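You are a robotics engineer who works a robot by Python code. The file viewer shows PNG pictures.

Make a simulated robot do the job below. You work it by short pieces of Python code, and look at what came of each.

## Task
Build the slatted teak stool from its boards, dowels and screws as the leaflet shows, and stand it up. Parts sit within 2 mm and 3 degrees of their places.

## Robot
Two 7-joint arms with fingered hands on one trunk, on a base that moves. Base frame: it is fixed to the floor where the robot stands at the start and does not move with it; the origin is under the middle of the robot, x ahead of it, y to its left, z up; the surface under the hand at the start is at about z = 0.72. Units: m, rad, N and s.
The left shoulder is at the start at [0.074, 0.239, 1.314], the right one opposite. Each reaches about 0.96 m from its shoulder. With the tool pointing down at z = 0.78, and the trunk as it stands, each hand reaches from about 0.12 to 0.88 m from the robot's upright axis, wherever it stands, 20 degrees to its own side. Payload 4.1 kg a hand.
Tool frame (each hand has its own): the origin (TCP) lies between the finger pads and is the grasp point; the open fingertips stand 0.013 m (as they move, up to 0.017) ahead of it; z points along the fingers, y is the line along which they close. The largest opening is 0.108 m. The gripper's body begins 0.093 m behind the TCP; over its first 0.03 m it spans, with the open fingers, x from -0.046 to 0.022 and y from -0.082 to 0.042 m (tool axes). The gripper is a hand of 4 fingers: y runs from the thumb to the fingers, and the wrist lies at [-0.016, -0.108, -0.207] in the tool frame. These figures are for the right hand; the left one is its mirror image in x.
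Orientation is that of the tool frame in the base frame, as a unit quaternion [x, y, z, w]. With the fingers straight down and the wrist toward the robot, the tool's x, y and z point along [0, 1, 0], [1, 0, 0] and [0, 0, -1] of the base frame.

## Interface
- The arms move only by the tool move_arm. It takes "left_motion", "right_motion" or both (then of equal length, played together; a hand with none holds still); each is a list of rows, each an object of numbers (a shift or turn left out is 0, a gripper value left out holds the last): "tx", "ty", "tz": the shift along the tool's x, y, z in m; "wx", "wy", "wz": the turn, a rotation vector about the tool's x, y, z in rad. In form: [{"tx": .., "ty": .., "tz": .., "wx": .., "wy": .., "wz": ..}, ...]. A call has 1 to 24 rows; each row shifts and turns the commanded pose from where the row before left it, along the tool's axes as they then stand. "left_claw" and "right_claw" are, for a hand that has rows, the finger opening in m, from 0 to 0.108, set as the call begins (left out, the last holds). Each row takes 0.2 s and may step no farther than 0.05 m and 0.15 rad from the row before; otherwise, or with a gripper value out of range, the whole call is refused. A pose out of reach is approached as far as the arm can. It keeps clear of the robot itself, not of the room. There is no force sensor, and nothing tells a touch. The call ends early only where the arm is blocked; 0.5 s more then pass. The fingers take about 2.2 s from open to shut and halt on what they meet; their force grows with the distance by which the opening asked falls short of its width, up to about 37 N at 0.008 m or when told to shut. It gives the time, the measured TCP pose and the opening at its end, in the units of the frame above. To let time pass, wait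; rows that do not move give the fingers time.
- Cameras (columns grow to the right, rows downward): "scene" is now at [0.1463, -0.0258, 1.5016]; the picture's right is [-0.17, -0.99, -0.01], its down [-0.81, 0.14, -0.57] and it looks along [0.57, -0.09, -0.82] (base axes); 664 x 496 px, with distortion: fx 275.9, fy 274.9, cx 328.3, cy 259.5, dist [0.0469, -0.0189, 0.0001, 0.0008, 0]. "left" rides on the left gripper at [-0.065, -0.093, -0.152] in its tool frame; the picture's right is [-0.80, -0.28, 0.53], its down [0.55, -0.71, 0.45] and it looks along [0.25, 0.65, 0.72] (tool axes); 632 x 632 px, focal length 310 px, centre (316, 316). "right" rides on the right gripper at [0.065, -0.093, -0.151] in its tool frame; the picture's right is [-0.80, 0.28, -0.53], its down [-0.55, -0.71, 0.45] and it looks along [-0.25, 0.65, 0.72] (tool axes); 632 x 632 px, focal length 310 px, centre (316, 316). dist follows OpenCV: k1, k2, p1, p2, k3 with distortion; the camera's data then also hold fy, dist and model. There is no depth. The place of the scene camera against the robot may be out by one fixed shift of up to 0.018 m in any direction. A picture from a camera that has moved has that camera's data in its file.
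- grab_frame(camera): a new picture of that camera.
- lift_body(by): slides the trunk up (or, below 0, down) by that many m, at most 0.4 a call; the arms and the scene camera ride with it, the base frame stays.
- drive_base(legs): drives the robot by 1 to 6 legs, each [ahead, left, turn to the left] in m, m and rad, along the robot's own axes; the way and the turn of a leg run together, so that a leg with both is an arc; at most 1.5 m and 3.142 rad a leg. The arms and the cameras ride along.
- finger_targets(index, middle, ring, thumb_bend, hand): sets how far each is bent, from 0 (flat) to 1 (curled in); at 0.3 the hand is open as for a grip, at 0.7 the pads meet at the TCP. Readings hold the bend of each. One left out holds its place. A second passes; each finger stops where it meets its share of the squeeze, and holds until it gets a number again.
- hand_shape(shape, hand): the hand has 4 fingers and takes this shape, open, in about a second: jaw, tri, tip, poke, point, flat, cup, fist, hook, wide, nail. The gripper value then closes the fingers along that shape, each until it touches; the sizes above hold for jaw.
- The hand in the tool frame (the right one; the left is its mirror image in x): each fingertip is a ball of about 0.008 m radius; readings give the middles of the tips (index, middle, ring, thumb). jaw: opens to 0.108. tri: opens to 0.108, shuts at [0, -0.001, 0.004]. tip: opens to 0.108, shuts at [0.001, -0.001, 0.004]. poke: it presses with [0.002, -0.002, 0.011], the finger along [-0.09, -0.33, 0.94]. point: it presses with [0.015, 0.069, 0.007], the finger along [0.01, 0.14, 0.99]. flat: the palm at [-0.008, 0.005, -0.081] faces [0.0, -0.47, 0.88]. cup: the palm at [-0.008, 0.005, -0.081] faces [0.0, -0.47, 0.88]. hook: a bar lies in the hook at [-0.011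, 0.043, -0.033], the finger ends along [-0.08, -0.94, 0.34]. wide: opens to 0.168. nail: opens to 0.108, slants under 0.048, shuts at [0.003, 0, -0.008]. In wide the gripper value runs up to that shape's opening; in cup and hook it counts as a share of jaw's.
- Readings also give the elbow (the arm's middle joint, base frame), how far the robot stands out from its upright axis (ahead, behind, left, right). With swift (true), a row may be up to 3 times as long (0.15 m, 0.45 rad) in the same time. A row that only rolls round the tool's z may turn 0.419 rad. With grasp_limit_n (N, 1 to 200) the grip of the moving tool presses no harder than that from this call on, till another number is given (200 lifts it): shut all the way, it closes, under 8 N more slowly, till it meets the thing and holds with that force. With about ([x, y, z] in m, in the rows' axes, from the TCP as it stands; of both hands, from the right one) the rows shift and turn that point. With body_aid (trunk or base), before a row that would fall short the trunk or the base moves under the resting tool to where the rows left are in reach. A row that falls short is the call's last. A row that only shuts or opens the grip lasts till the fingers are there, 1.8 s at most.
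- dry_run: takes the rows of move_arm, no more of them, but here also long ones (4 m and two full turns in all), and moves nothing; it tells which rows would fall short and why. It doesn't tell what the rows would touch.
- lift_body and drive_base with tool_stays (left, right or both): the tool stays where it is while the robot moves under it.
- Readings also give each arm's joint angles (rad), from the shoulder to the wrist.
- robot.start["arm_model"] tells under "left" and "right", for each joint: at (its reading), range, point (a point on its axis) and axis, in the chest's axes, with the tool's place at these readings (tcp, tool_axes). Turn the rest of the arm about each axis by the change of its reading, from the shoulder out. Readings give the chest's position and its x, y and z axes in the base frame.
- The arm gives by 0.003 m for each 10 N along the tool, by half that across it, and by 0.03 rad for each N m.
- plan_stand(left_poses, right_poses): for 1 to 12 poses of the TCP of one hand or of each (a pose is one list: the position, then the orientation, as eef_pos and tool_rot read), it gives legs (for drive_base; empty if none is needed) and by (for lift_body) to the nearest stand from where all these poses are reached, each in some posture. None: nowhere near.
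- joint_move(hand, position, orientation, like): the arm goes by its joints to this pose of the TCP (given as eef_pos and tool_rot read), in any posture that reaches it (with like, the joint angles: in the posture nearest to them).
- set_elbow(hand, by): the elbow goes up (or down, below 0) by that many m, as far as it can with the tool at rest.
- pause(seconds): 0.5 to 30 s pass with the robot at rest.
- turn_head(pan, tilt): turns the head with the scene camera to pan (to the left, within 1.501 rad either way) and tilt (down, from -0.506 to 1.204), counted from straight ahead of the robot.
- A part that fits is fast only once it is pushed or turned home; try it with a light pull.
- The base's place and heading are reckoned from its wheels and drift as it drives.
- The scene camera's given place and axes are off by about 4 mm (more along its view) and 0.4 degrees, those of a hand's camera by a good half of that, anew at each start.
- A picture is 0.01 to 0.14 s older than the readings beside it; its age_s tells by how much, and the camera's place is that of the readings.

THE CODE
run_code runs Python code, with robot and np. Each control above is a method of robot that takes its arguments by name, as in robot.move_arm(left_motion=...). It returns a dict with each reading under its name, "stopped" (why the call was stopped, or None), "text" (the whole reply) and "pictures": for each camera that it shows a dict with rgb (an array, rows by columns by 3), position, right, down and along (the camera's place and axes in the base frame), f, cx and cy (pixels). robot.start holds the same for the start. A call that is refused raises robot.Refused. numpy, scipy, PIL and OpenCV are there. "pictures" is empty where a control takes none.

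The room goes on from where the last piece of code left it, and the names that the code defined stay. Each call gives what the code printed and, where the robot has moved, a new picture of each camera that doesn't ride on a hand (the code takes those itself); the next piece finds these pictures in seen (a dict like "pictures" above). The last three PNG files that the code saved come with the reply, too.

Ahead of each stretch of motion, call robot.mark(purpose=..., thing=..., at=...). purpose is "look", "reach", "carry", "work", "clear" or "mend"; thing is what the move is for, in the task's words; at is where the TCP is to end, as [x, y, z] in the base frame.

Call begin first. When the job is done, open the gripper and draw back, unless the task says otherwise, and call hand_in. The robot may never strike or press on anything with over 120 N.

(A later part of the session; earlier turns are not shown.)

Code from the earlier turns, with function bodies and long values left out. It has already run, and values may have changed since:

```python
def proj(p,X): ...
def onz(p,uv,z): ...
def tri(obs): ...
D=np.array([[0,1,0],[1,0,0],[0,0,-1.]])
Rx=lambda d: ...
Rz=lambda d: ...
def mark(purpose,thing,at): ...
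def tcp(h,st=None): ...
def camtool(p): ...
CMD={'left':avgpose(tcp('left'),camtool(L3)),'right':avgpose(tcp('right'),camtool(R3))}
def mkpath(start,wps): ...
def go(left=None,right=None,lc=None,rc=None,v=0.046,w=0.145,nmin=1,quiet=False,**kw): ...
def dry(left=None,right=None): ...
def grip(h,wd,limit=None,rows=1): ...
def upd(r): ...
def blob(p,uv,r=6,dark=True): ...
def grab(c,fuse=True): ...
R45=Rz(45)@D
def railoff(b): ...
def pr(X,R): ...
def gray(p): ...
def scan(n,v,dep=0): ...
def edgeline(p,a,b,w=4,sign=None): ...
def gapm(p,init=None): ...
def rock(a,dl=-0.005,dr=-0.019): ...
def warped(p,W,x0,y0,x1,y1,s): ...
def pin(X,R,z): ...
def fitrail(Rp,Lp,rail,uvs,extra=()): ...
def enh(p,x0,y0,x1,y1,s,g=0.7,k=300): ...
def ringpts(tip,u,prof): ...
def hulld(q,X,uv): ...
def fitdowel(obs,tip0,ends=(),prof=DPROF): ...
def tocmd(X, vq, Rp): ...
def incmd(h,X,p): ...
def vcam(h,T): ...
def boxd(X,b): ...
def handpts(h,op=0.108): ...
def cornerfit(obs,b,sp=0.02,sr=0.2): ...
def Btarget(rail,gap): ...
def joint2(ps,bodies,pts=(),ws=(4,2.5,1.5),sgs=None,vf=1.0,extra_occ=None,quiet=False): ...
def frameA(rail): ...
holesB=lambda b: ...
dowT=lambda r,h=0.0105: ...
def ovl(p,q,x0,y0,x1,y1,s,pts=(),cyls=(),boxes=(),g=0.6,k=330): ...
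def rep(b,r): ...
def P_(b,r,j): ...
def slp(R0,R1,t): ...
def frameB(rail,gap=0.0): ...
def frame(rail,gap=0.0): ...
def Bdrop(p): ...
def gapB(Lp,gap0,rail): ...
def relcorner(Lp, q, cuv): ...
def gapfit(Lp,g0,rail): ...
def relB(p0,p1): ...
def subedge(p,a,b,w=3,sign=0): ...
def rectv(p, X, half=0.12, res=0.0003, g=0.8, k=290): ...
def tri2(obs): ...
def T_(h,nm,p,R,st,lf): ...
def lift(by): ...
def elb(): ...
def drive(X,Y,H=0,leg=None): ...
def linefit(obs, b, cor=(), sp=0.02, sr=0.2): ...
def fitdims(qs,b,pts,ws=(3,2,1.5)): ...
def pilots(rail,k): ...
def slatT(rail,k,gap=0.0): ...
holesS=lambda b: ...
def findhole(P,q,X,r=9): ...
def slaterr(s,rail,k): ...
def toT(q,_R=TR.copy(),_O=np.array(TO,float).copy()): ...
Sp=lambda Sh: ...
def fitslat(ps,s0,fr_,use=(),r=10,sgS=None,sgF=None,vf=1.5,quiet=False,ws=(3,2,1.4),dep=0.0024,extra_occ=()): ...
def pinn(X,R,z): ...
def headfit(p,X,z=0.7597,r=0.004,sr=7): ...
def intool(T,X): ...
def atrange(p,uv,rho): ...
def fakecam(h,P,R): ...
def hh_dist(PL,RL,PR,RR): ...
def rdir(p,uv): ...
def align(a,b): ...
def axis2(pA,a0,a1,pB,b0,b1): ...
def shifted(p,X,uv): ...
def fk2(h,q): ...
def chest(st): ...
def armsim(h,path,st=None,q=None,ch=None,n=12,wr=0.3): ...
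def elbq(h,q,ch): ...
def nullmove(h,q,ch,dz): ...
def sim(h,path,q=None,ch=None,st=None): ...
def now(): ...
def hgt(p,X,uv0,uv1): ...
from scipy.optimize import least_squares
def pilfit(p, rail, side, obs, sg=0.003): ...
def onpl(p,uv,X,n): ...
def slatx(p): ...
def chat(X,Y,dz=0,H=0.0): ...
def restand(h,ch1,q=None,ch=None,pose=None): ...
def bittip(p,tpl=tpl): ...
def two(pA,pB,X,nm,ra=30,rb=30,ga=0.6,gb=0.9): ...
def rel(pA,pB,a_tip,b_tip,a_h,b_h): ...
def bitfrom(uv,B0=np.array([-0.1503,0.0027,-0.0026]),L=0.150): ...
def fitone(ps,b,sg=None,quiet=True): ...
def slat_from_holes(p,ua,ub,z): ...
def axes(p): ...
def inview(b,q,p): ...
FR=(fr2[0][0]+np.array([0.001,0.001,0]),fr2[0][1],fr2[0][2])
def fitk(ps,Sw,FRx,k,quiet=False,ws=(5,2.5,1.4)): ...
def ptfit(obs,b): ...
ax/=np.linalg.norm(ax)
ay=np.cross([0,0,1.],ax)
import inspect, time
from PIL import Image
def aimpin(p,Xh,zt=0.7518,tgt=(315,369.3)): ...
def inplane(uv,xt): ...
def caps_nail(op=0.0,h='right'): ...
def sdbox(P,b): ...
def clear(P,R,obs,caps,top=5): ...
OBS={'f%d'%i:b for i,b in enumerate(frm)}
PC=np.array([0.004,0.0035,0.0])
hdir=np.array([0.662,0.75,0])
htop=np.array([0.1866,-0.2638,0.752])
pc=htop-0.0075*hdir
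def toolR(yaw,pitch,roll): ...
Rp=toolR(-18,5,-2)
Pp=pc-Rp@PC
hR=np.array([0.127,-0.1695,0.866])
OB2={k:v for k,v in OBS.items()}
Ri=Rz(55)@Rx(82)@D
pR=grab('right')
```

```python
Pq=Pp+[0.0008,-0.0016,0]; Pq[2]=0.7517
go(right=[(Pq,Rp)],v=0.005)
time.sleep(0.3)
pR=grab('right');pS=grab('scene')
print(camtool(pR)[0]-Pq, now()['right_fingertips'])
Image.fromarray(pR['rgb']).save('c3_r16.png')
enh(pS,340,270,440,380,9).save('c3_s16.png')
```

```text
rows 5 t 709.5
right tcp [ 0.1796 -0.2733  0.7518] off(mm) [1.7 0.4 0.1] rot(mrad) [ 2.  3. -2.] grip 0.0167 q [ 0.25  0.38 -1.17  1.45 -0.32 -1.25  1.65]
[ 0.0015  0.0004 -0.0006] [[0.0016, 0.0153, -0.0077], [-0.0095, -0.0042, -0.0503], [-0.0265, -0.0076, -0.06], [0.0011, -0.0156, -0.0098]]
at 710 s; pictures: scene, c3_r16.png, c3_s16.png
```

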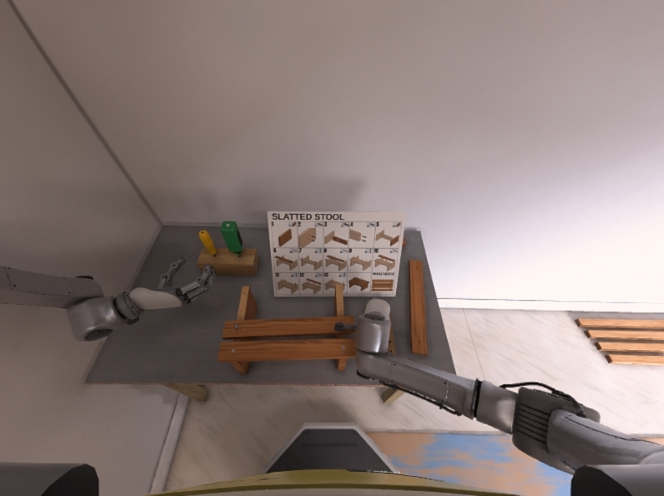

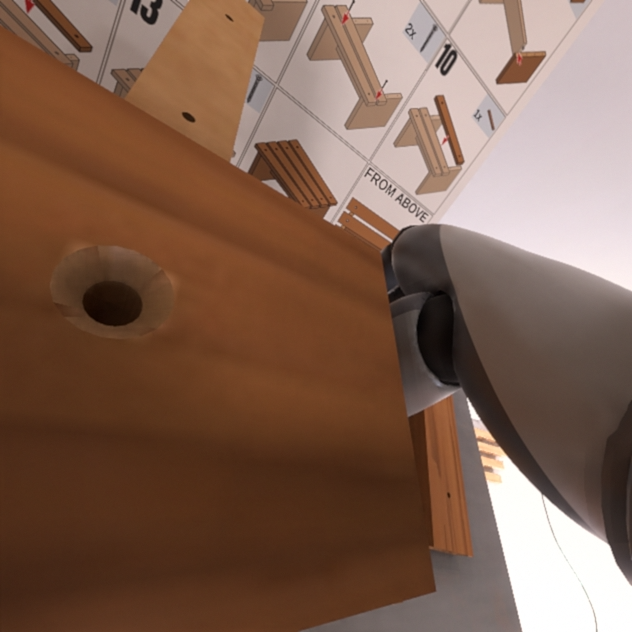

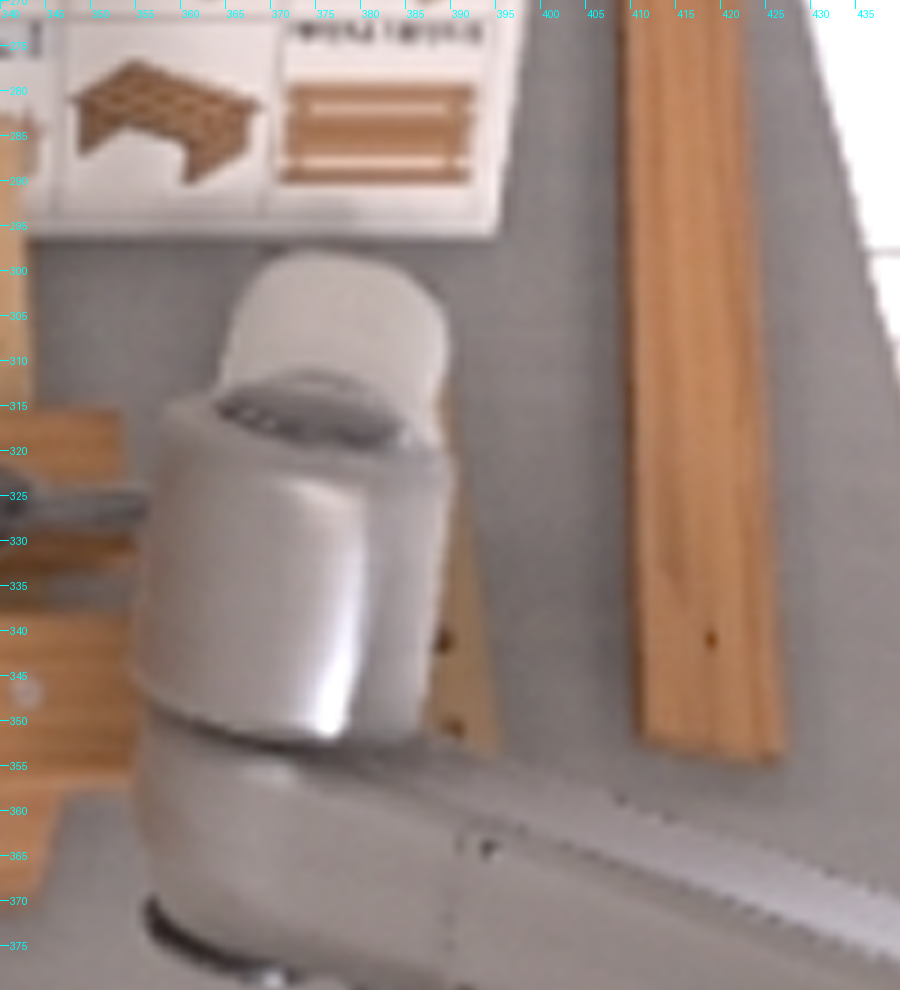

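```python
r=grip('right',0.0,limit=5)
r=upd(robot.pause(seconds=0.5)); print(r['right_grip_width'],r['right_fingertips'])
go(right=[(Pq+[0,0,0.013],Rp)],v=0.007)
print(now()['right_fingertips'])
R20=toolR(20,0,0)
go(right=[(np.array([0.145,-0.298,0.767]),R20)],v=0.012,w=0.1)
time.sleep(0.3)
pR=grab('right');pS=grab('scene'); print(now()['right_fingertips'])
enh(pR,200,280,400,480,5).save('c3_r17.png')
enh(pS,340,270,440,380,9).save('c3_s17.png')
```

```text
right grip 0.0003 bend [0.74, 0.94, 0.96, 0.29] tips [[0.0027, 0.0056, -0.0067], [-0.0088, -0.0035, -0.053], [-0.0268, -0.0071, -0.0618], [0.002, -0.009, -0.0086]]
0.0003 [[0.0027, 0.0056, -0.0067], [-0.0094, -0.0044, -0.0587], [-0.0271, -0.0073, -0.0661], [0.002, -0.009, -0.0086]]
rows 2 t 712.4
right tcp [ 0.1795 -0.2752  0.7658] off(mm) [ 1.6 -1.4  1.1] rot(mrad) [ 2.  3. -2.] grip 0.0003 q [ 0.26  0.4  -1.17  1.51 -0.3  -1.29  1.63]
[[0.0027, 0.0056, -0.0067], [-0.0091, -0.0026, -0.0625], [-0.0266, -0.0061, -0.0687], [0.002, -0.009, -0.0086]]
rows 8 t 714.4
right tcp [ 0.1454 -0.2972  0.7686] off(mm) [0.4 0.8 1.6] rot(mrad) [ 2. -4. -2.] grip 0.0003 q [ 0.31  0.73 -1.34  1.65 -0.24 -0.71  1.36]
[[0.0027, 0.0056, -0.0067], [-0.0091, -0.0026, -0.0625], [-0.0266, -0.0061, -0.0687], [0.002, -0.009, -0.0086]]
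at 714 s; pictures: scene, c3_r17.png, c3_s17.png
```

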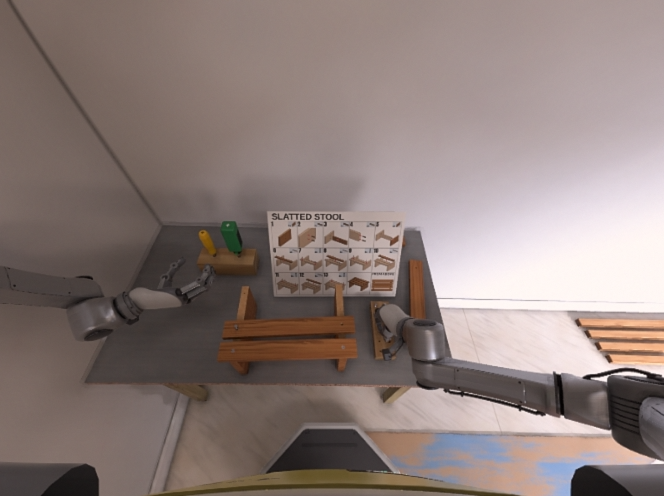

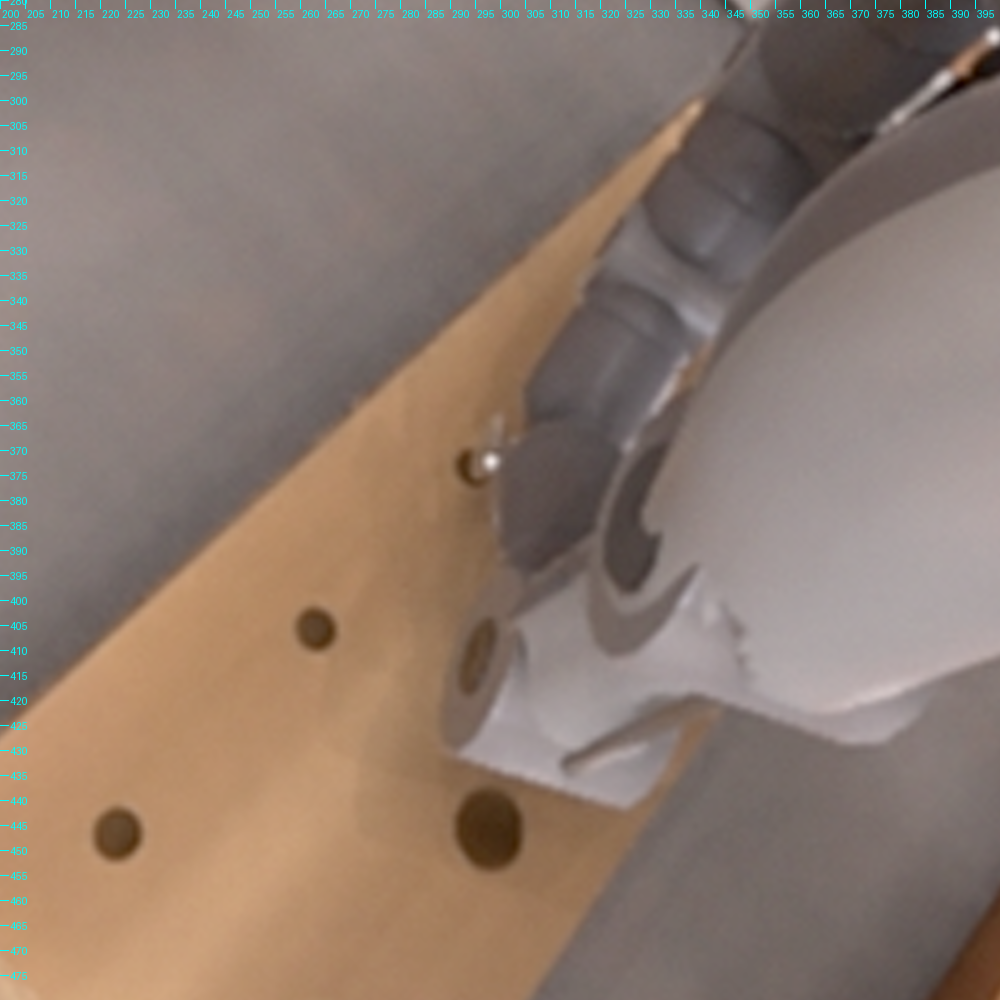

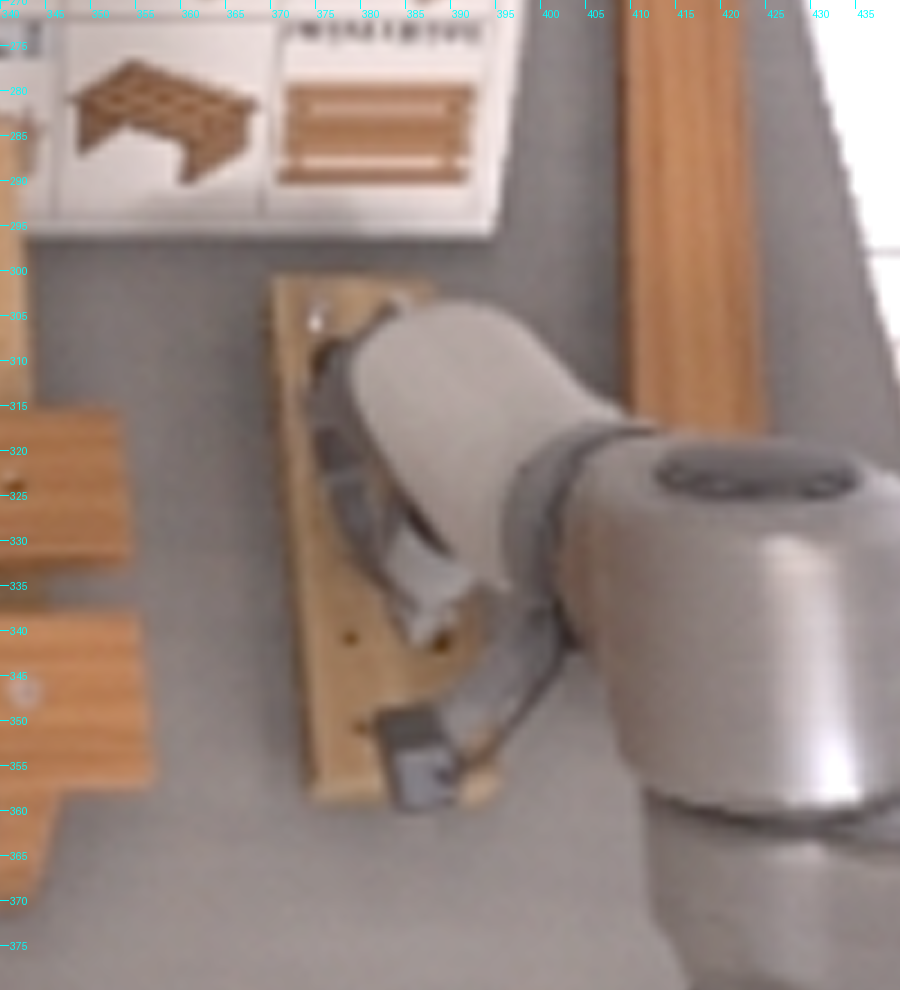

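```python
acc=np.mean([grab('right')['rgb'].astype(float) for i in range(6)],0)
pa=dict(pR); pa['rgb']=acc.astype(np.uint8)
enh(pa,282,352,322,392,24,g=1.0,k=400).save('c3_r18.png')
T=camtool(pR)
for z in(-0.003,0,0.002): print(z,np.round(intool(T,onpl(pR,(297.5,369.5),T[0]+T[1]@np.array([0,0,z]),T[1][:,2])),4))
for uv in [(294.5,373),(263.2,405.7),(223.5,446.7),(297.8,445.7)]: print(onz(pR,blob(pR,uv,r=9)[0],0.750))
```

```text
-0.003 [ 0.0114 -0.0012 -0.003 ]
0 [ 0.0103  0.0007 -0.    ]
0.002 [0.0096 0.0019 0.002 ]
[ 0.1505 -0.2905  0.75  ]
[ 0.1203 -0.2903  0.75  ]
[ 0.0894 -0.2902  0.75  ]
[ 0.1203 -0.321   0.75  ]
at 714 s; pictures: c3_r18.png
```

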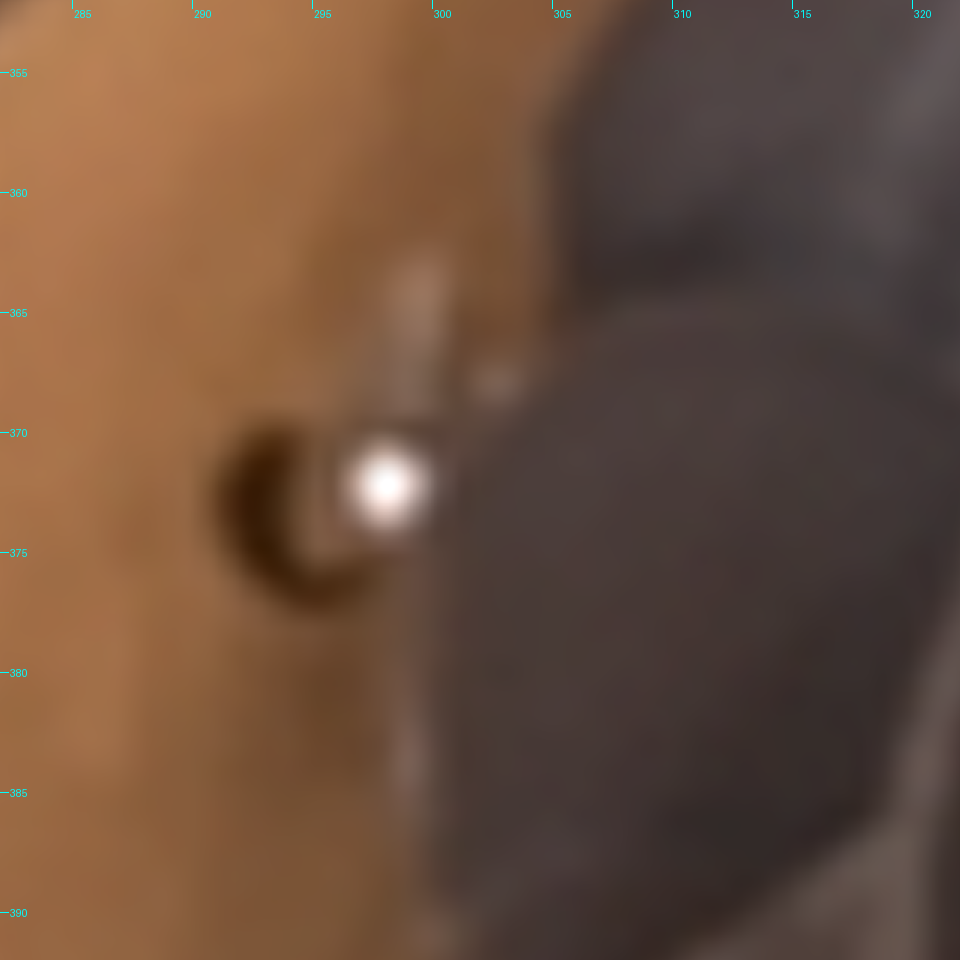

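```python
Ri=Rz(50)@Rx(79)@D
ptool=np.array([-0.0247,0.002,0.0])
hR=np.array([0.1275,-0.170,0.866])
Pi=hR+[0,0,0.018]-Ri@ptool
path=[(np.array([0.15,-0.298,0.83]),toolR(28,0,0)),(np.array([0.148,-0.27,0.905]),Rz(40)@Rx(25)@D),(np.array([0.135,-0.21,0.922]),Rz(47)@Rx(60)@D),(Pi,Ri)]
def chk(h,path,caps,obs=None,n=30):
    f=mkpath(CMD[h],path); res=[]
    for u_,(P,R) in zip(np.linspace(0,1,n),f(np.linspace(0,1,n))): res.append((clear(P,R,obs or OBS,caps,1)[0],round(u_,2)))
    print(sorted(res)[:6])
chk('right',path,caps_nail(0))
sim('right',path+[(Pi-[0,0,0.026],Ri)],st=now())
dry(right=path+[(Pi-[0,0,0.026],Ri)])
```

```text
[((15.0, 'idx1', 'rack'), np.float64(0.0)), ((17.6, 'rng2', 's2'), np.float64(1.0)), ((24.5, 'rng2', 's2'), np.float64(0.97)), ((31.1, 'rng2', 's2'), np.float64(0.93)), ((36.4, 'idx1', 'rack'), np.float64(0.03)), ((36.8, 'rng3', 's2'), np.float64(0.9))]
  [ 0.15  -0.298  0.83 ] [ 0.44  0.87 -1.41  1.84 -0.08 -0.7   1.25] elb [-0.079 -0.625  1.191] wr [ 0.06 -0.36  1.04] mg 0.67 j4
  [ 0.148 -0.27   0.905] [ 0.79  1.04 -1.68  1.89  0.45 -0.15  1.14] elb [-0.01  -0.642  1.297] wr [ 0.13 -0.42  1.09] mg 0.62 j4
  [ 0.135 -0.21   0.922] [ 1.09  0.76 -2.2   1.5   0.66  0.75  1.46] elb [ 0.085 -0.54   1.307] wr [ 0.2  -0.42  1.01] mg 0.36 j3
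  [ 0.123 -0.169  0.908] [ 0.99  0.52 -2.27  1.15  0.69  1.15  1.69] elb [ 0.082 -0.472  1.234] wr [ 0.21 -0.38  0.93] mg 0.30 j3
  [ 0.123 -0.169  0.882] [ 0.94  0.46 -2.29  1.01  0.7   1.21  1.71] elb [ 0.072 -0.455  1.208] wr [ 0.21 -0.38  0.91] mg 0.28 j3
14 every row is in reach
right fingertips at the last pose, as now bent (base frame): [[0.663, -0.037, 0.887], [0.646, -0.091, 0.886], [0.642, -0.101, 0.869], [0.649, -0.037, 0.886]]
at 714 s; pictures: scene
```

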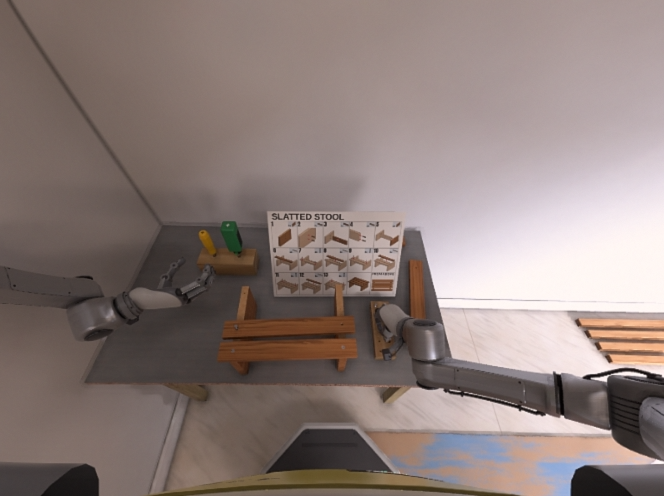

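```python
mark('carry','screw',Pi-[0,0,0.026])
R5=Rz(12)@Rx(79)@D
path=[(np.array([0.148,-0.298,0.83]),toolR(20,0,0)),(np.array([0.145,-0.275,0.905]),Rz(16)@Rx(30)@D),(np.array([0.13,-0.20,0.925]),R5)]
chk('right',path,caps_nail(0)); sim('right',path+[(Pi,Ri)],st=now())
go(right=path,v=0.035,w=0.13)
time.sleep(0.4)
def gavg(c,n=5):
    p=grab(c); p['rgb']=np.mean([p['rgb'].astype(float)]+[grab(c)['rgb'].astype(float) for i in range(n-1)],0).round().astype(np.uint8); return p
pR1=gavg('right');pL1=gavg('left'); T1=tcp('right'); print(now()['right_fingertips'])
two(pR1,pL1,T1[0]+[0,0,-0.006],'c3_t19.png',ra=30,rb=20)
```

```text
[((15.0, 'idx1', 'rack'), np.float64(0.0)), ((35.8, 'idx1', 'rack'), np.float64(0.03)), ((36.9, 'rng3', 's2'), np.float64(1.0)), ((42.6, 'rng3', 's2'), np.float64(0.97)), ((48.4, 'rng3', 's2'), np.float64(0.93)), ((51.6, 'mid3', 's2'), np.float64(0.9))]
  [ 0.148 -0.298  0.83 ] [ 0.38  0.83 -1.35  1.86 -0.11 -0.82  1.32] elb [-0.094 -0.619  1.174] wr [ 0.05 -0.35  1.04] mg 0.65 j4
  [ 0.145 -0.275  0.905] [ 0.35  0.99 -1.23  1.96  0.17 -0.39  1.46] elb [-0.111 -0.661  1.218] wr [ 0.07 -0.42  1.08] mg 0.55 j4
  [ 0.13  -0.2    0.925] [ 0.29  0.8  -1.27  1.63  0.46  0.45  1.58] elb [-0.121 -0.615  1.155] wr [ 0.07 -0.42  0.95] mg 0.88 j4
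  [ 0.123 -0.169  0.908] [ 0.79  0.58 -1.85  1.05  0.23  1.09  1.94] elb [ 0.038 -0.507  1.193] wr [ 0.21 -0.38  0.93] mg 0.71 j3
rows 17 t 718.3
right tcp [ 0.1298 -0.2008  0.9245] off(mm) [-0.2 -0.8 -0.5] rot(mrad) [ 2.  2. -3.] grip 0.0003 q [ 0.27  0.8  -1.26  1.66  0.48  0.42  1.54]
[[0.0027, 0.0056, -0.0067], [-0.0091, -0.0026, -0.0625], [-0.0266, -0.0061, -0.0687], [0.002, -0.0072, -0.009]]
at 718 s; pictures: scene, c3_t19.png
```

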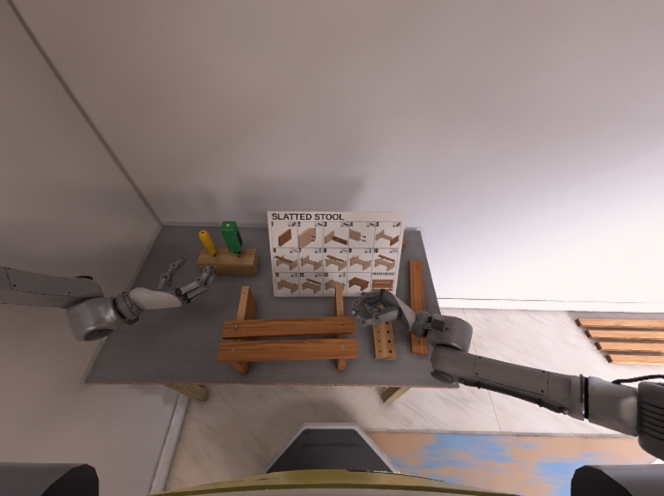

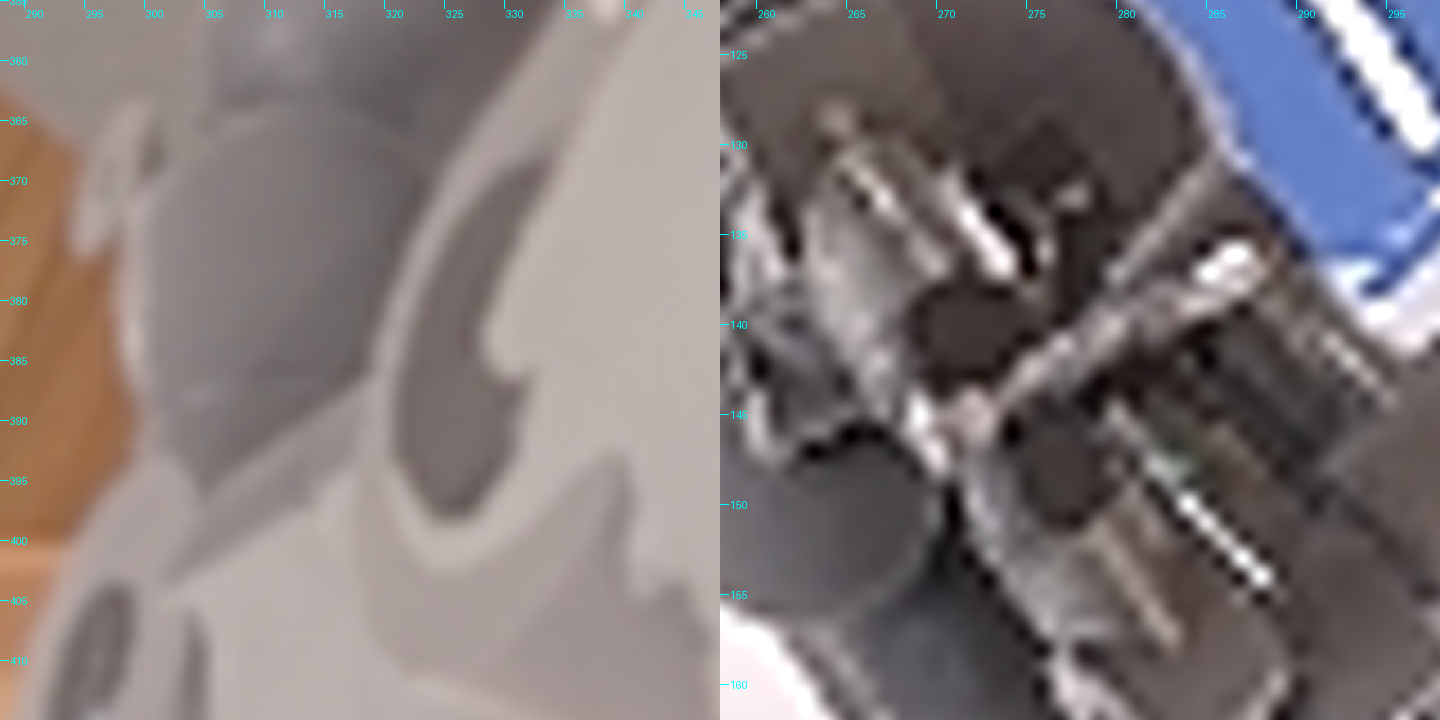

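```python
go(right=[(Pi,Ri)],v=0.03,w=0.12)
time.sleep(0.4)
pR2=gavg('right');pL2=gavg('left'); T2=tcp('right'); print(now()['right_fingertips'])
two(pR2,pL2,T2[0]+[0,0,-0.016],'c3_t20.png',ra=60,rb=24)
Image.fromarray(pR2['rgb']).save('c3_r20.png')
```

```text
rows 7 t 720.1
right tcp [ 0.123  -0.1693  0.9094] off(mm) [ 0.4 -0.8  1.2] rot(mrad) [ 1. -2. -3.] grip 0.0003 q [ 0.8   0.59 -1.89  1.12  0.28  1.04  1.9 ]
[[0.0027, 0.0056, -0.0067], [-0.0091, -0.0026, -0.0625], [-0.0266, -0.0061, -0.0687], [0.002, -0.0072, -0.009]]
at 720 s; pictures: scene, c3_t20.png, c3_r20.png
```

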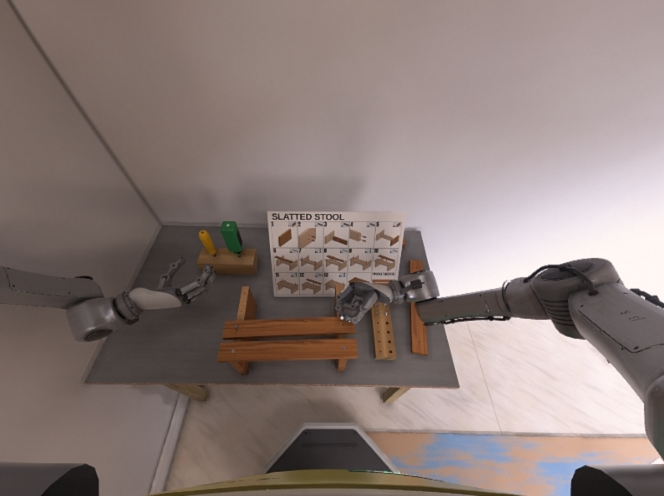

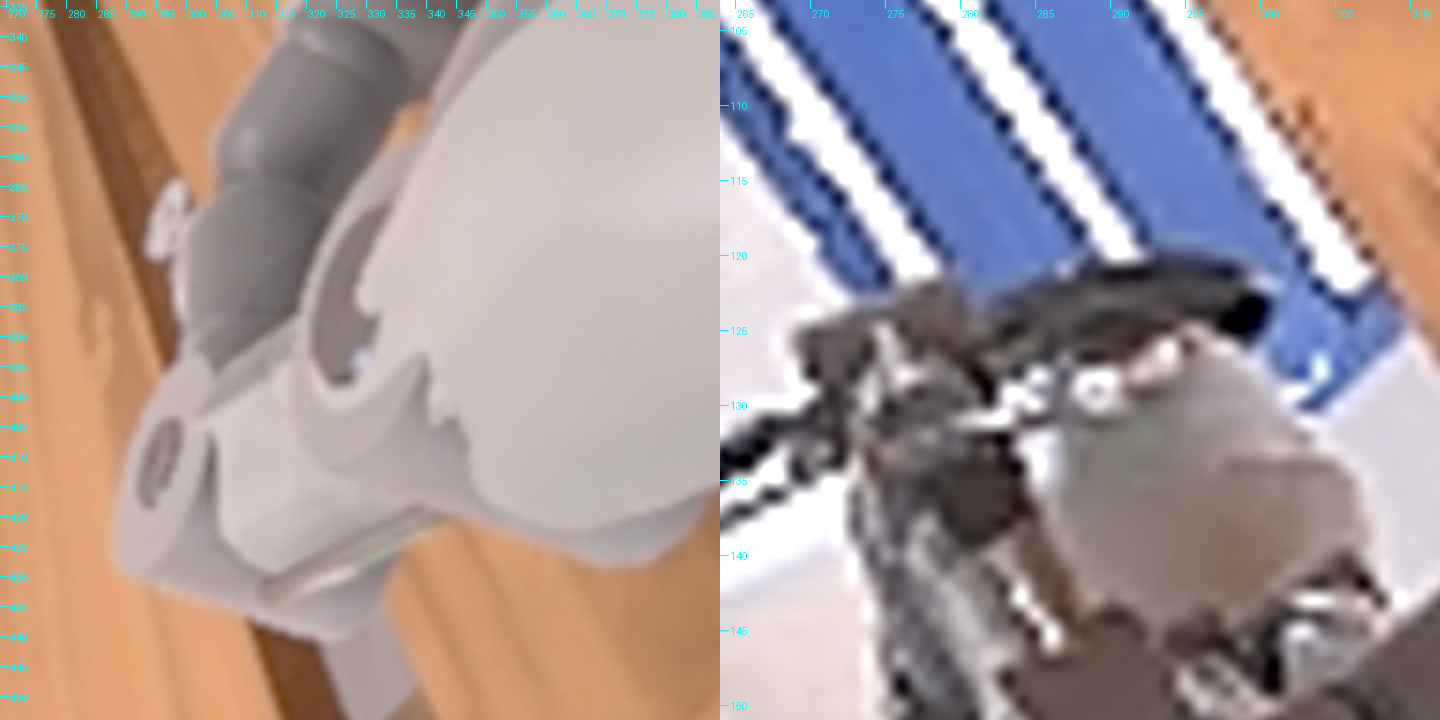

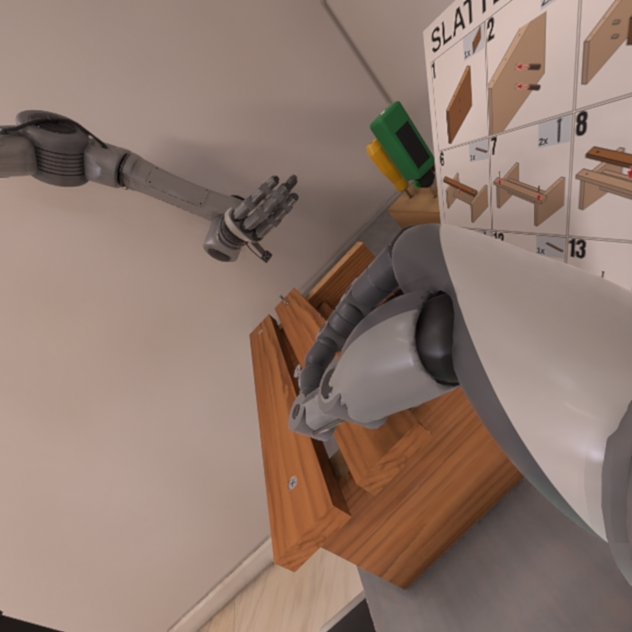

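```python
def intoolcam(p,T):
    q=dict(p); q['position']=intool(T,p['position'])
    for k in ['right','down','along']: q[k]=T[1].T@p[k]
    return q
A1=intoolcam(pL1,camtool(pR1)); A2=intoolcam(pL2,camtool(pR2)); AR=intoolcam(pR2,camtool(pR2))
n1=np.cross(rdir(A1,(269.5,146.2)),rdir(A1,(288.5,135.5))); n2=np.cross(rdir(A2,(276,133.8)),rdir(A2,(295.3,125.7)))
ad=np.cross(n1,n2); ad/=np.linalg.norm(ad); ad*=-np.sign(ad[0]); print('axis tool',ad,'world',T2[1]@ad)
h1_,r_=tri([(A1,(269.5,146.2)),(AR,(296.5,370.5))]); h2_,r2_=tri([(A2,(276,133.8)),(AR,(296.5,370.5))]); print(h1_,r_,h2_,r2_)
print('view angle',np.degrees(np.arccos(rdir(AR,(296.5,370.5))@ad)))
enh(pR2,270,400,450,580,5).save('c3_r21.png')
enh(pR2,285,358,310,383,30,g=1.3,k=380).save('c3_r21b.png')
enh(pL2,268,105,322,145,20,g=0.8).save('c3_l21.png')
```

```text
axis tool [-0.9859  0.148  -0.0787] world [ 0.2999 -0.0571 -0.9523]
[ 0.0098 -0.0028 -0.0008] [array([0. , 1.6]), array([0.5, 3.9])] [0.0061 0.0072 0.0111] [array([-0.5, -0.2]), array([ 1.2, -0.4])]
view angle 72.90263820268486
at 720 s; pictures: c3_r21.png, c3_r21b.png, c3_l21.png
```

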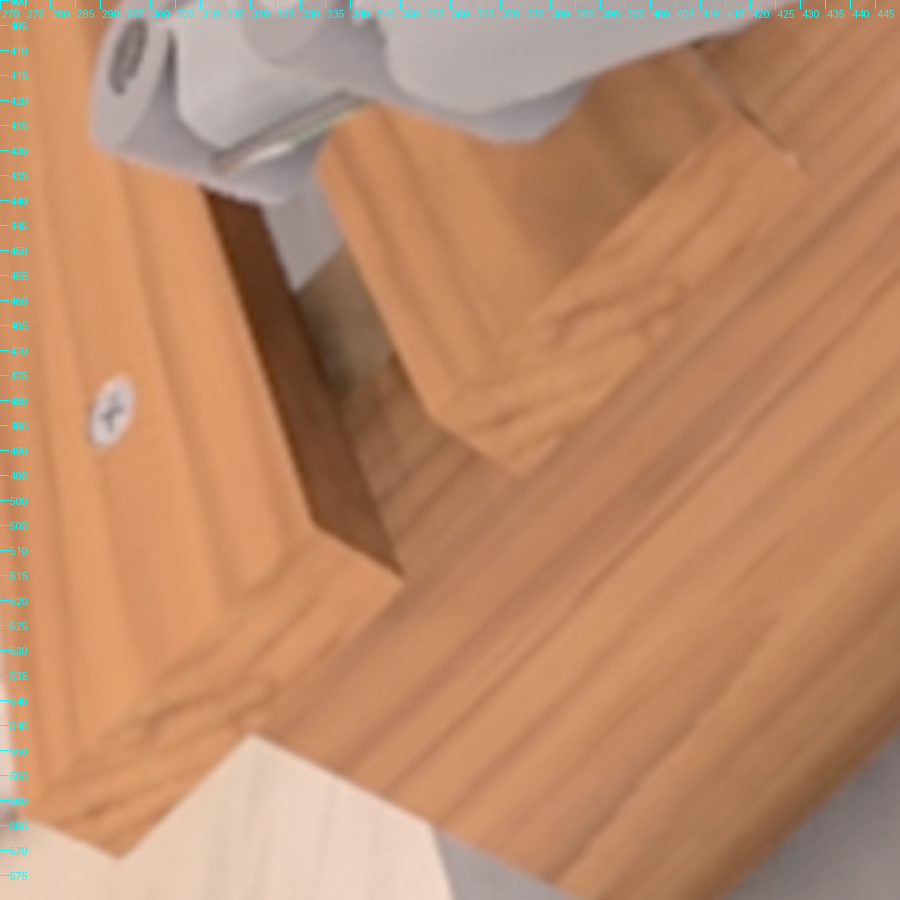

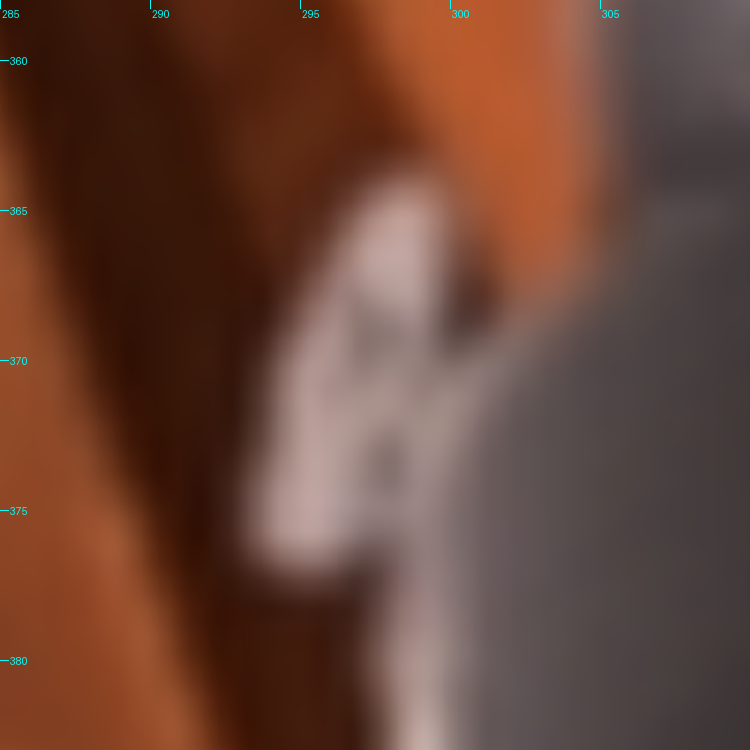

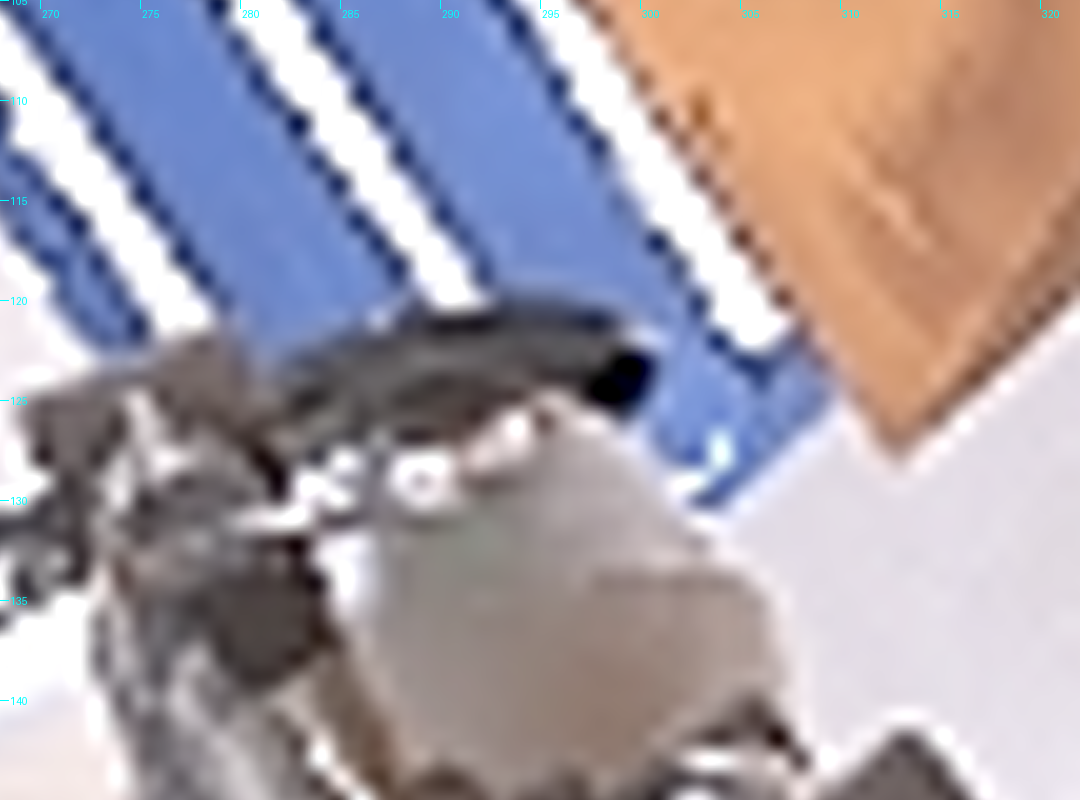

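```python
S1=slatT(FR,0,0)
def corner(b,sx,sy,sz):
    # sx: -1 right end, sy: -1 front, sz: +1 top
    l=b[1][:,0]*np.sign(b[1][1,0]); w=b[1][:,1]*np.sign(b[1][0,1]); u=b[1][:,2]*np.sign(b[1][2,2])
    return b[0]+sx*0.175*l+sy*0.023*w+sz*0.008*u
def shiftcam(p,d):
    q=dict(p); q['position']=p['position']+d; return q
def endfit(p,o1,o2,k1,sx=-1,sg=0.003):
    Sa=slatT(FR,k1,0); Sb=slatT(FR,k1+1,0)
    def f(x):
        q=shiftcam(p,x[:3]); r=[]
        for key,uv in o1.items():
            X=corner(Sa,sx*0.1396/0.175,0,1) if key=='h' else corner(Sa,sx,*key); r+=list(proj(q,X)-uv)
        for key,uv in o2.items():
            X=corner(Sb,sx*0.1396/0.175,0,1) if key=='h' else corner(Sb,sx,*key)
            X=X+x[3]*ax*(1 if key=='h' else 0.3146/0.2792)+x[4]*ay+(0 if key=='h' else -sx*key[0]*0.023*x[3]/0.2792*ay*-1*-1*0+0)
            if key!='h': X=X+(-sx)*key[0]*0.023*(x[3]/0.2792)*ay
            r+=list(proj(q,X)-uv)
        return np.r_[np.array(r)/0.6,x[:3]/sg]
    s_=least_squares(f,np.zeros(5),x_scale=1e-3); x=s_.x
    H=corner(Sb,sx*0.1396/0.175,0,1)+x[3]*ax+x[4]*ay
    print('cam shift',np.round(x[:3]*1000,1),'slat off',np.round(x[3:]*1000,1),'res',np.round(s_.fun[:-3]*0.6,1))
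    return H-x[:3],H,x
Hc,Hw,x=endfit(pR2,{(1,1):(333.5,505),(1,-1):(351,515.5),(-1,1):(274,562.5),(-1,-1):(294,571.5),'h':(292.3,482.5)},{(-1,1):(357,483),(-1,-1):(374,495),(1,1):(418,423),(1,-1):(433,436)},0)
Tc=camtool(pR2); print('hole',Hc,Hw)
hdt=np.array([0.0103,0.0003,0.0005])
for nm,adv in [('two',ad)]:
    pt_=Tc[0]+Tc[1]@(hdt+0.035*adv); print(nm,pt_,np.round((Hc-pt_)*1000,1))
hL=onpl(pL2,(303,110.5),Hw,ay); pLp=onpl(pL2,(295.5,125.8),Hw,ay); cb=onpl(pL2,(312.8,128.3),Hw-0.0354*ay,ay); print('left: hole',hL,'point',pLp,'back corner',cb, proj(pL2,Hw))
print('head in left',proj(pL2,Tc[0]+Tc[1]@hdt),proj(pL1,camtool(pR1)[0]+camtool(pR1)[1]@hdt))
```

```text
cam shift [-2.4  2.1 -1.5] slat off [ 5.6 -1.3] res [-1.2 -0.4  0.2  0.2  0.5  0.2  1.1  0.1 -0.4 -0.   0.   0.6  1.2  0.7 -1.3 -1.3 -0.1  0.1]
hole [ 0.1262 -0.1719  0.8672] [ 0.1237 -0.1698  0.8657]
two [ 0.1321 -0.1694  0.886 ] [ -6.   -2.5 -18.8]
left: hole [ 0.1206 -0.1699  0.8643] point [ 0.1285 -0.1697  0.8844] back corner [ 0.1472 -0.2045  0.8641] [303.6247 113.3516]
head in left [273.7642 138.3387] [270.5182 149.5562]
at 720 s; pictures: none, as the robot has not moved
```

```python
from PIL import ImageDraw
def capovl(p,T,caps,x0,y0,x1,y1,s,off=(0,0),g=0.7,names=None):
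    im=enh(p,x0,y0,x1,y1,s,g=g); d=ImageDraw.Draw(im)
    for n,a,b,r in caps:
        if names and n not in names: continue
        for e in (a,b):
            X=T[0]+T[1]@e; u=proj(p,X)+off; v=X-p['position']; n1=np.cross(v,[0,0,1]);n1/=np.linalg.norm(n1); n2=np.cross(v,n1);n2/=np.linalg.norm(n2)
            pts=[tuple((proj(p,X+r*(np.cos(t)*n1+np.sin(t)*n2))+off-[x0,y0]+0.5)*s) for t in np.linspace(0,6.284,25)]
            d.line(pts,fill=(255,0,0) if n[0]=='r' else (0,255,0),width=1)
    return im
W=Image.new('RGB',(1440,720))
W.paste(capovl(pL2,Tc,caps_nail(0),265,110,337,182,10,off=np.array([-1,-3.3]),names=['rng2','rng3','mid2']),(0,0))
W.paste(capovl(pL1,camtool(pR1),caps_nail(0),255,115,327,187,10,off=np.array([-1,-3.3]),names=['rng2','rng3','mid2']),(720,0)); W.save('c3_l22.png')
```

```text
at 720 s; pictures: c3_l22.png
```

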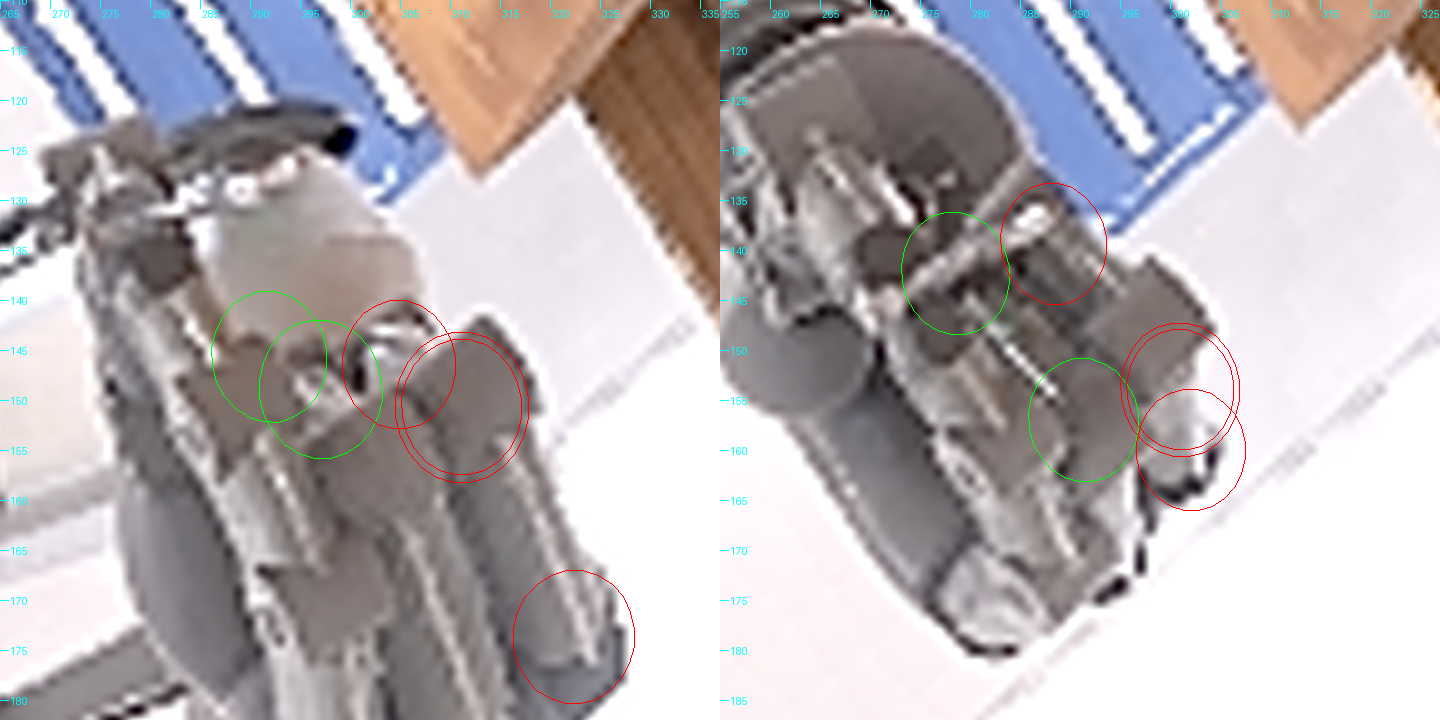

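```python
P0=CMD['right'][0].copy()
go(right=[(P0+[-0.0058,-0.0022,-0.0165],Ri)],v=0.006)
time.sleep(0.4)
pR2=gavg('right',3);pL2=gavg('left',3); Tc=camtool(pR2); print(Tc[0],now()['right_fingertips'])
W=Image.new('RGB',(1500,900))
W.paste(enh(pL2,280,95,340,155,12,g=0.8),(0,0)); W.paste(enh(pR2,270,380,455,580,4),(740,0)); W.save('c3_t23.png')
```

```text
rows 3 t 720.9
right tcp [ 0.1174 -0.1717  0.891 ] off(mm) [ 0.6 -1.  -0.7] rot(mrad) [ 1. -2. -3.] grip 0.0003 q [ 0.78  0.56 -1.9   1.06  0.28  1.07  1.88]
[ 0.1174 -0.1714  0.892 ] [[0.0027, 0.0056, -0.0067], [-0.0091, -0.0026, -0.0625], [-0.0266, -0.0061, -0.0687], [0.002, -0.0072, -0.009]]
at 721 s; pictures: scene, c3_t23.png
```

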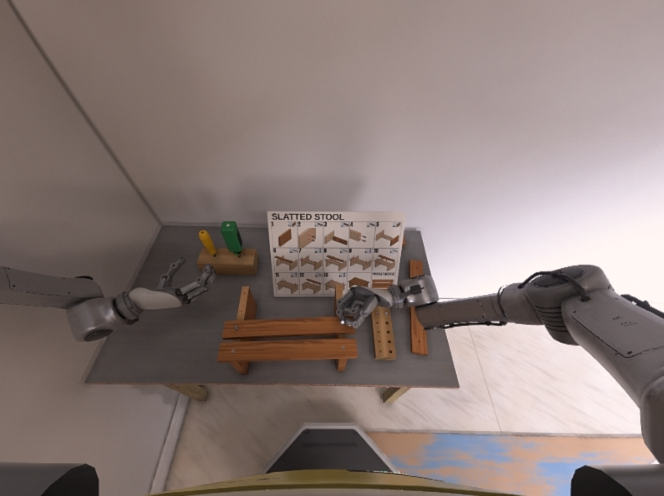

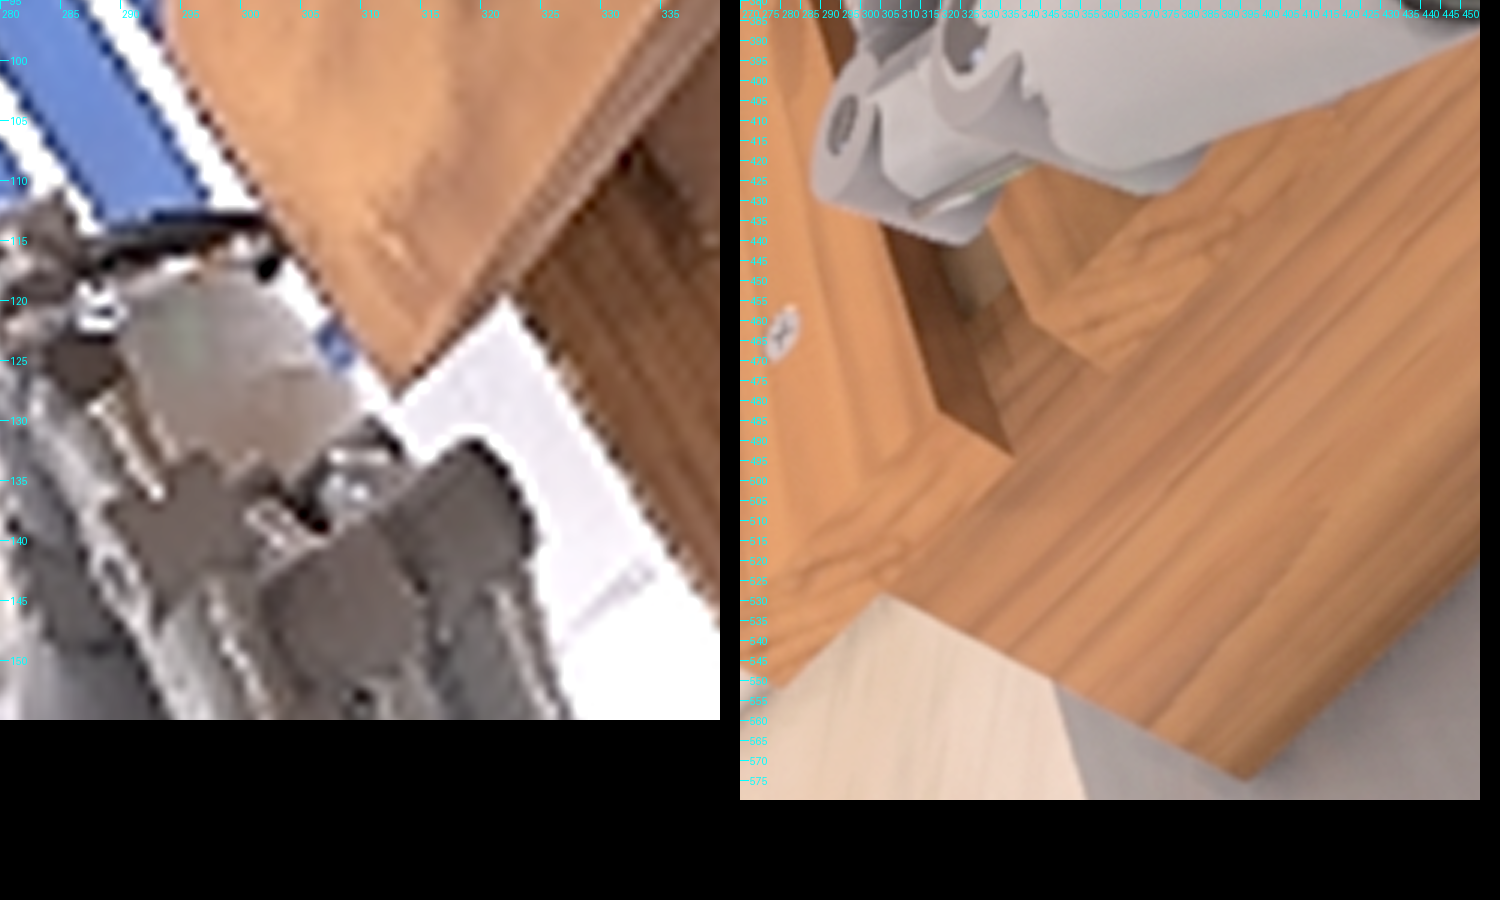

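```python
Hc,Hw2,x=endfit(pR2,{(1,1):(319.5,482.5),(1,-1):(338.5,494),'h':(280.5,463)},{(-1,1):(344,460.5),(-1,-1):(362.5,473.5)},0)
pt_=Tc[0]+Tc[1]@(hdt+0.035*ad); print(np.round((Hc-pt_)*1000,1))
pLp=onpl(pL2,(301.3,114.6),Hw,ay); cb=onpl(pL2,(312.8,128.3),Hw-0.0354*ay,ay); print(pLp, np.round((cb-0.023*ax+0.0354*ay-pLp)*1000,1))
enh(pL2,282,100,322,135,26,g=0.8).save('c3_l24.png')
```

```text
cam shift [-1.2  0.6  1.6] slat off [ 5.5 -1.2] res [-0.3 -0.5  0.3  0.1  0.   0.5 -0.2 -0.   0.2  0. ]
[-1.3  1.3 -4.6]
[ 0.1229 -0.1698  0.8693] [ 0.1  0.  -5.1]
at 721 s; pictures: c3_l24.png
```

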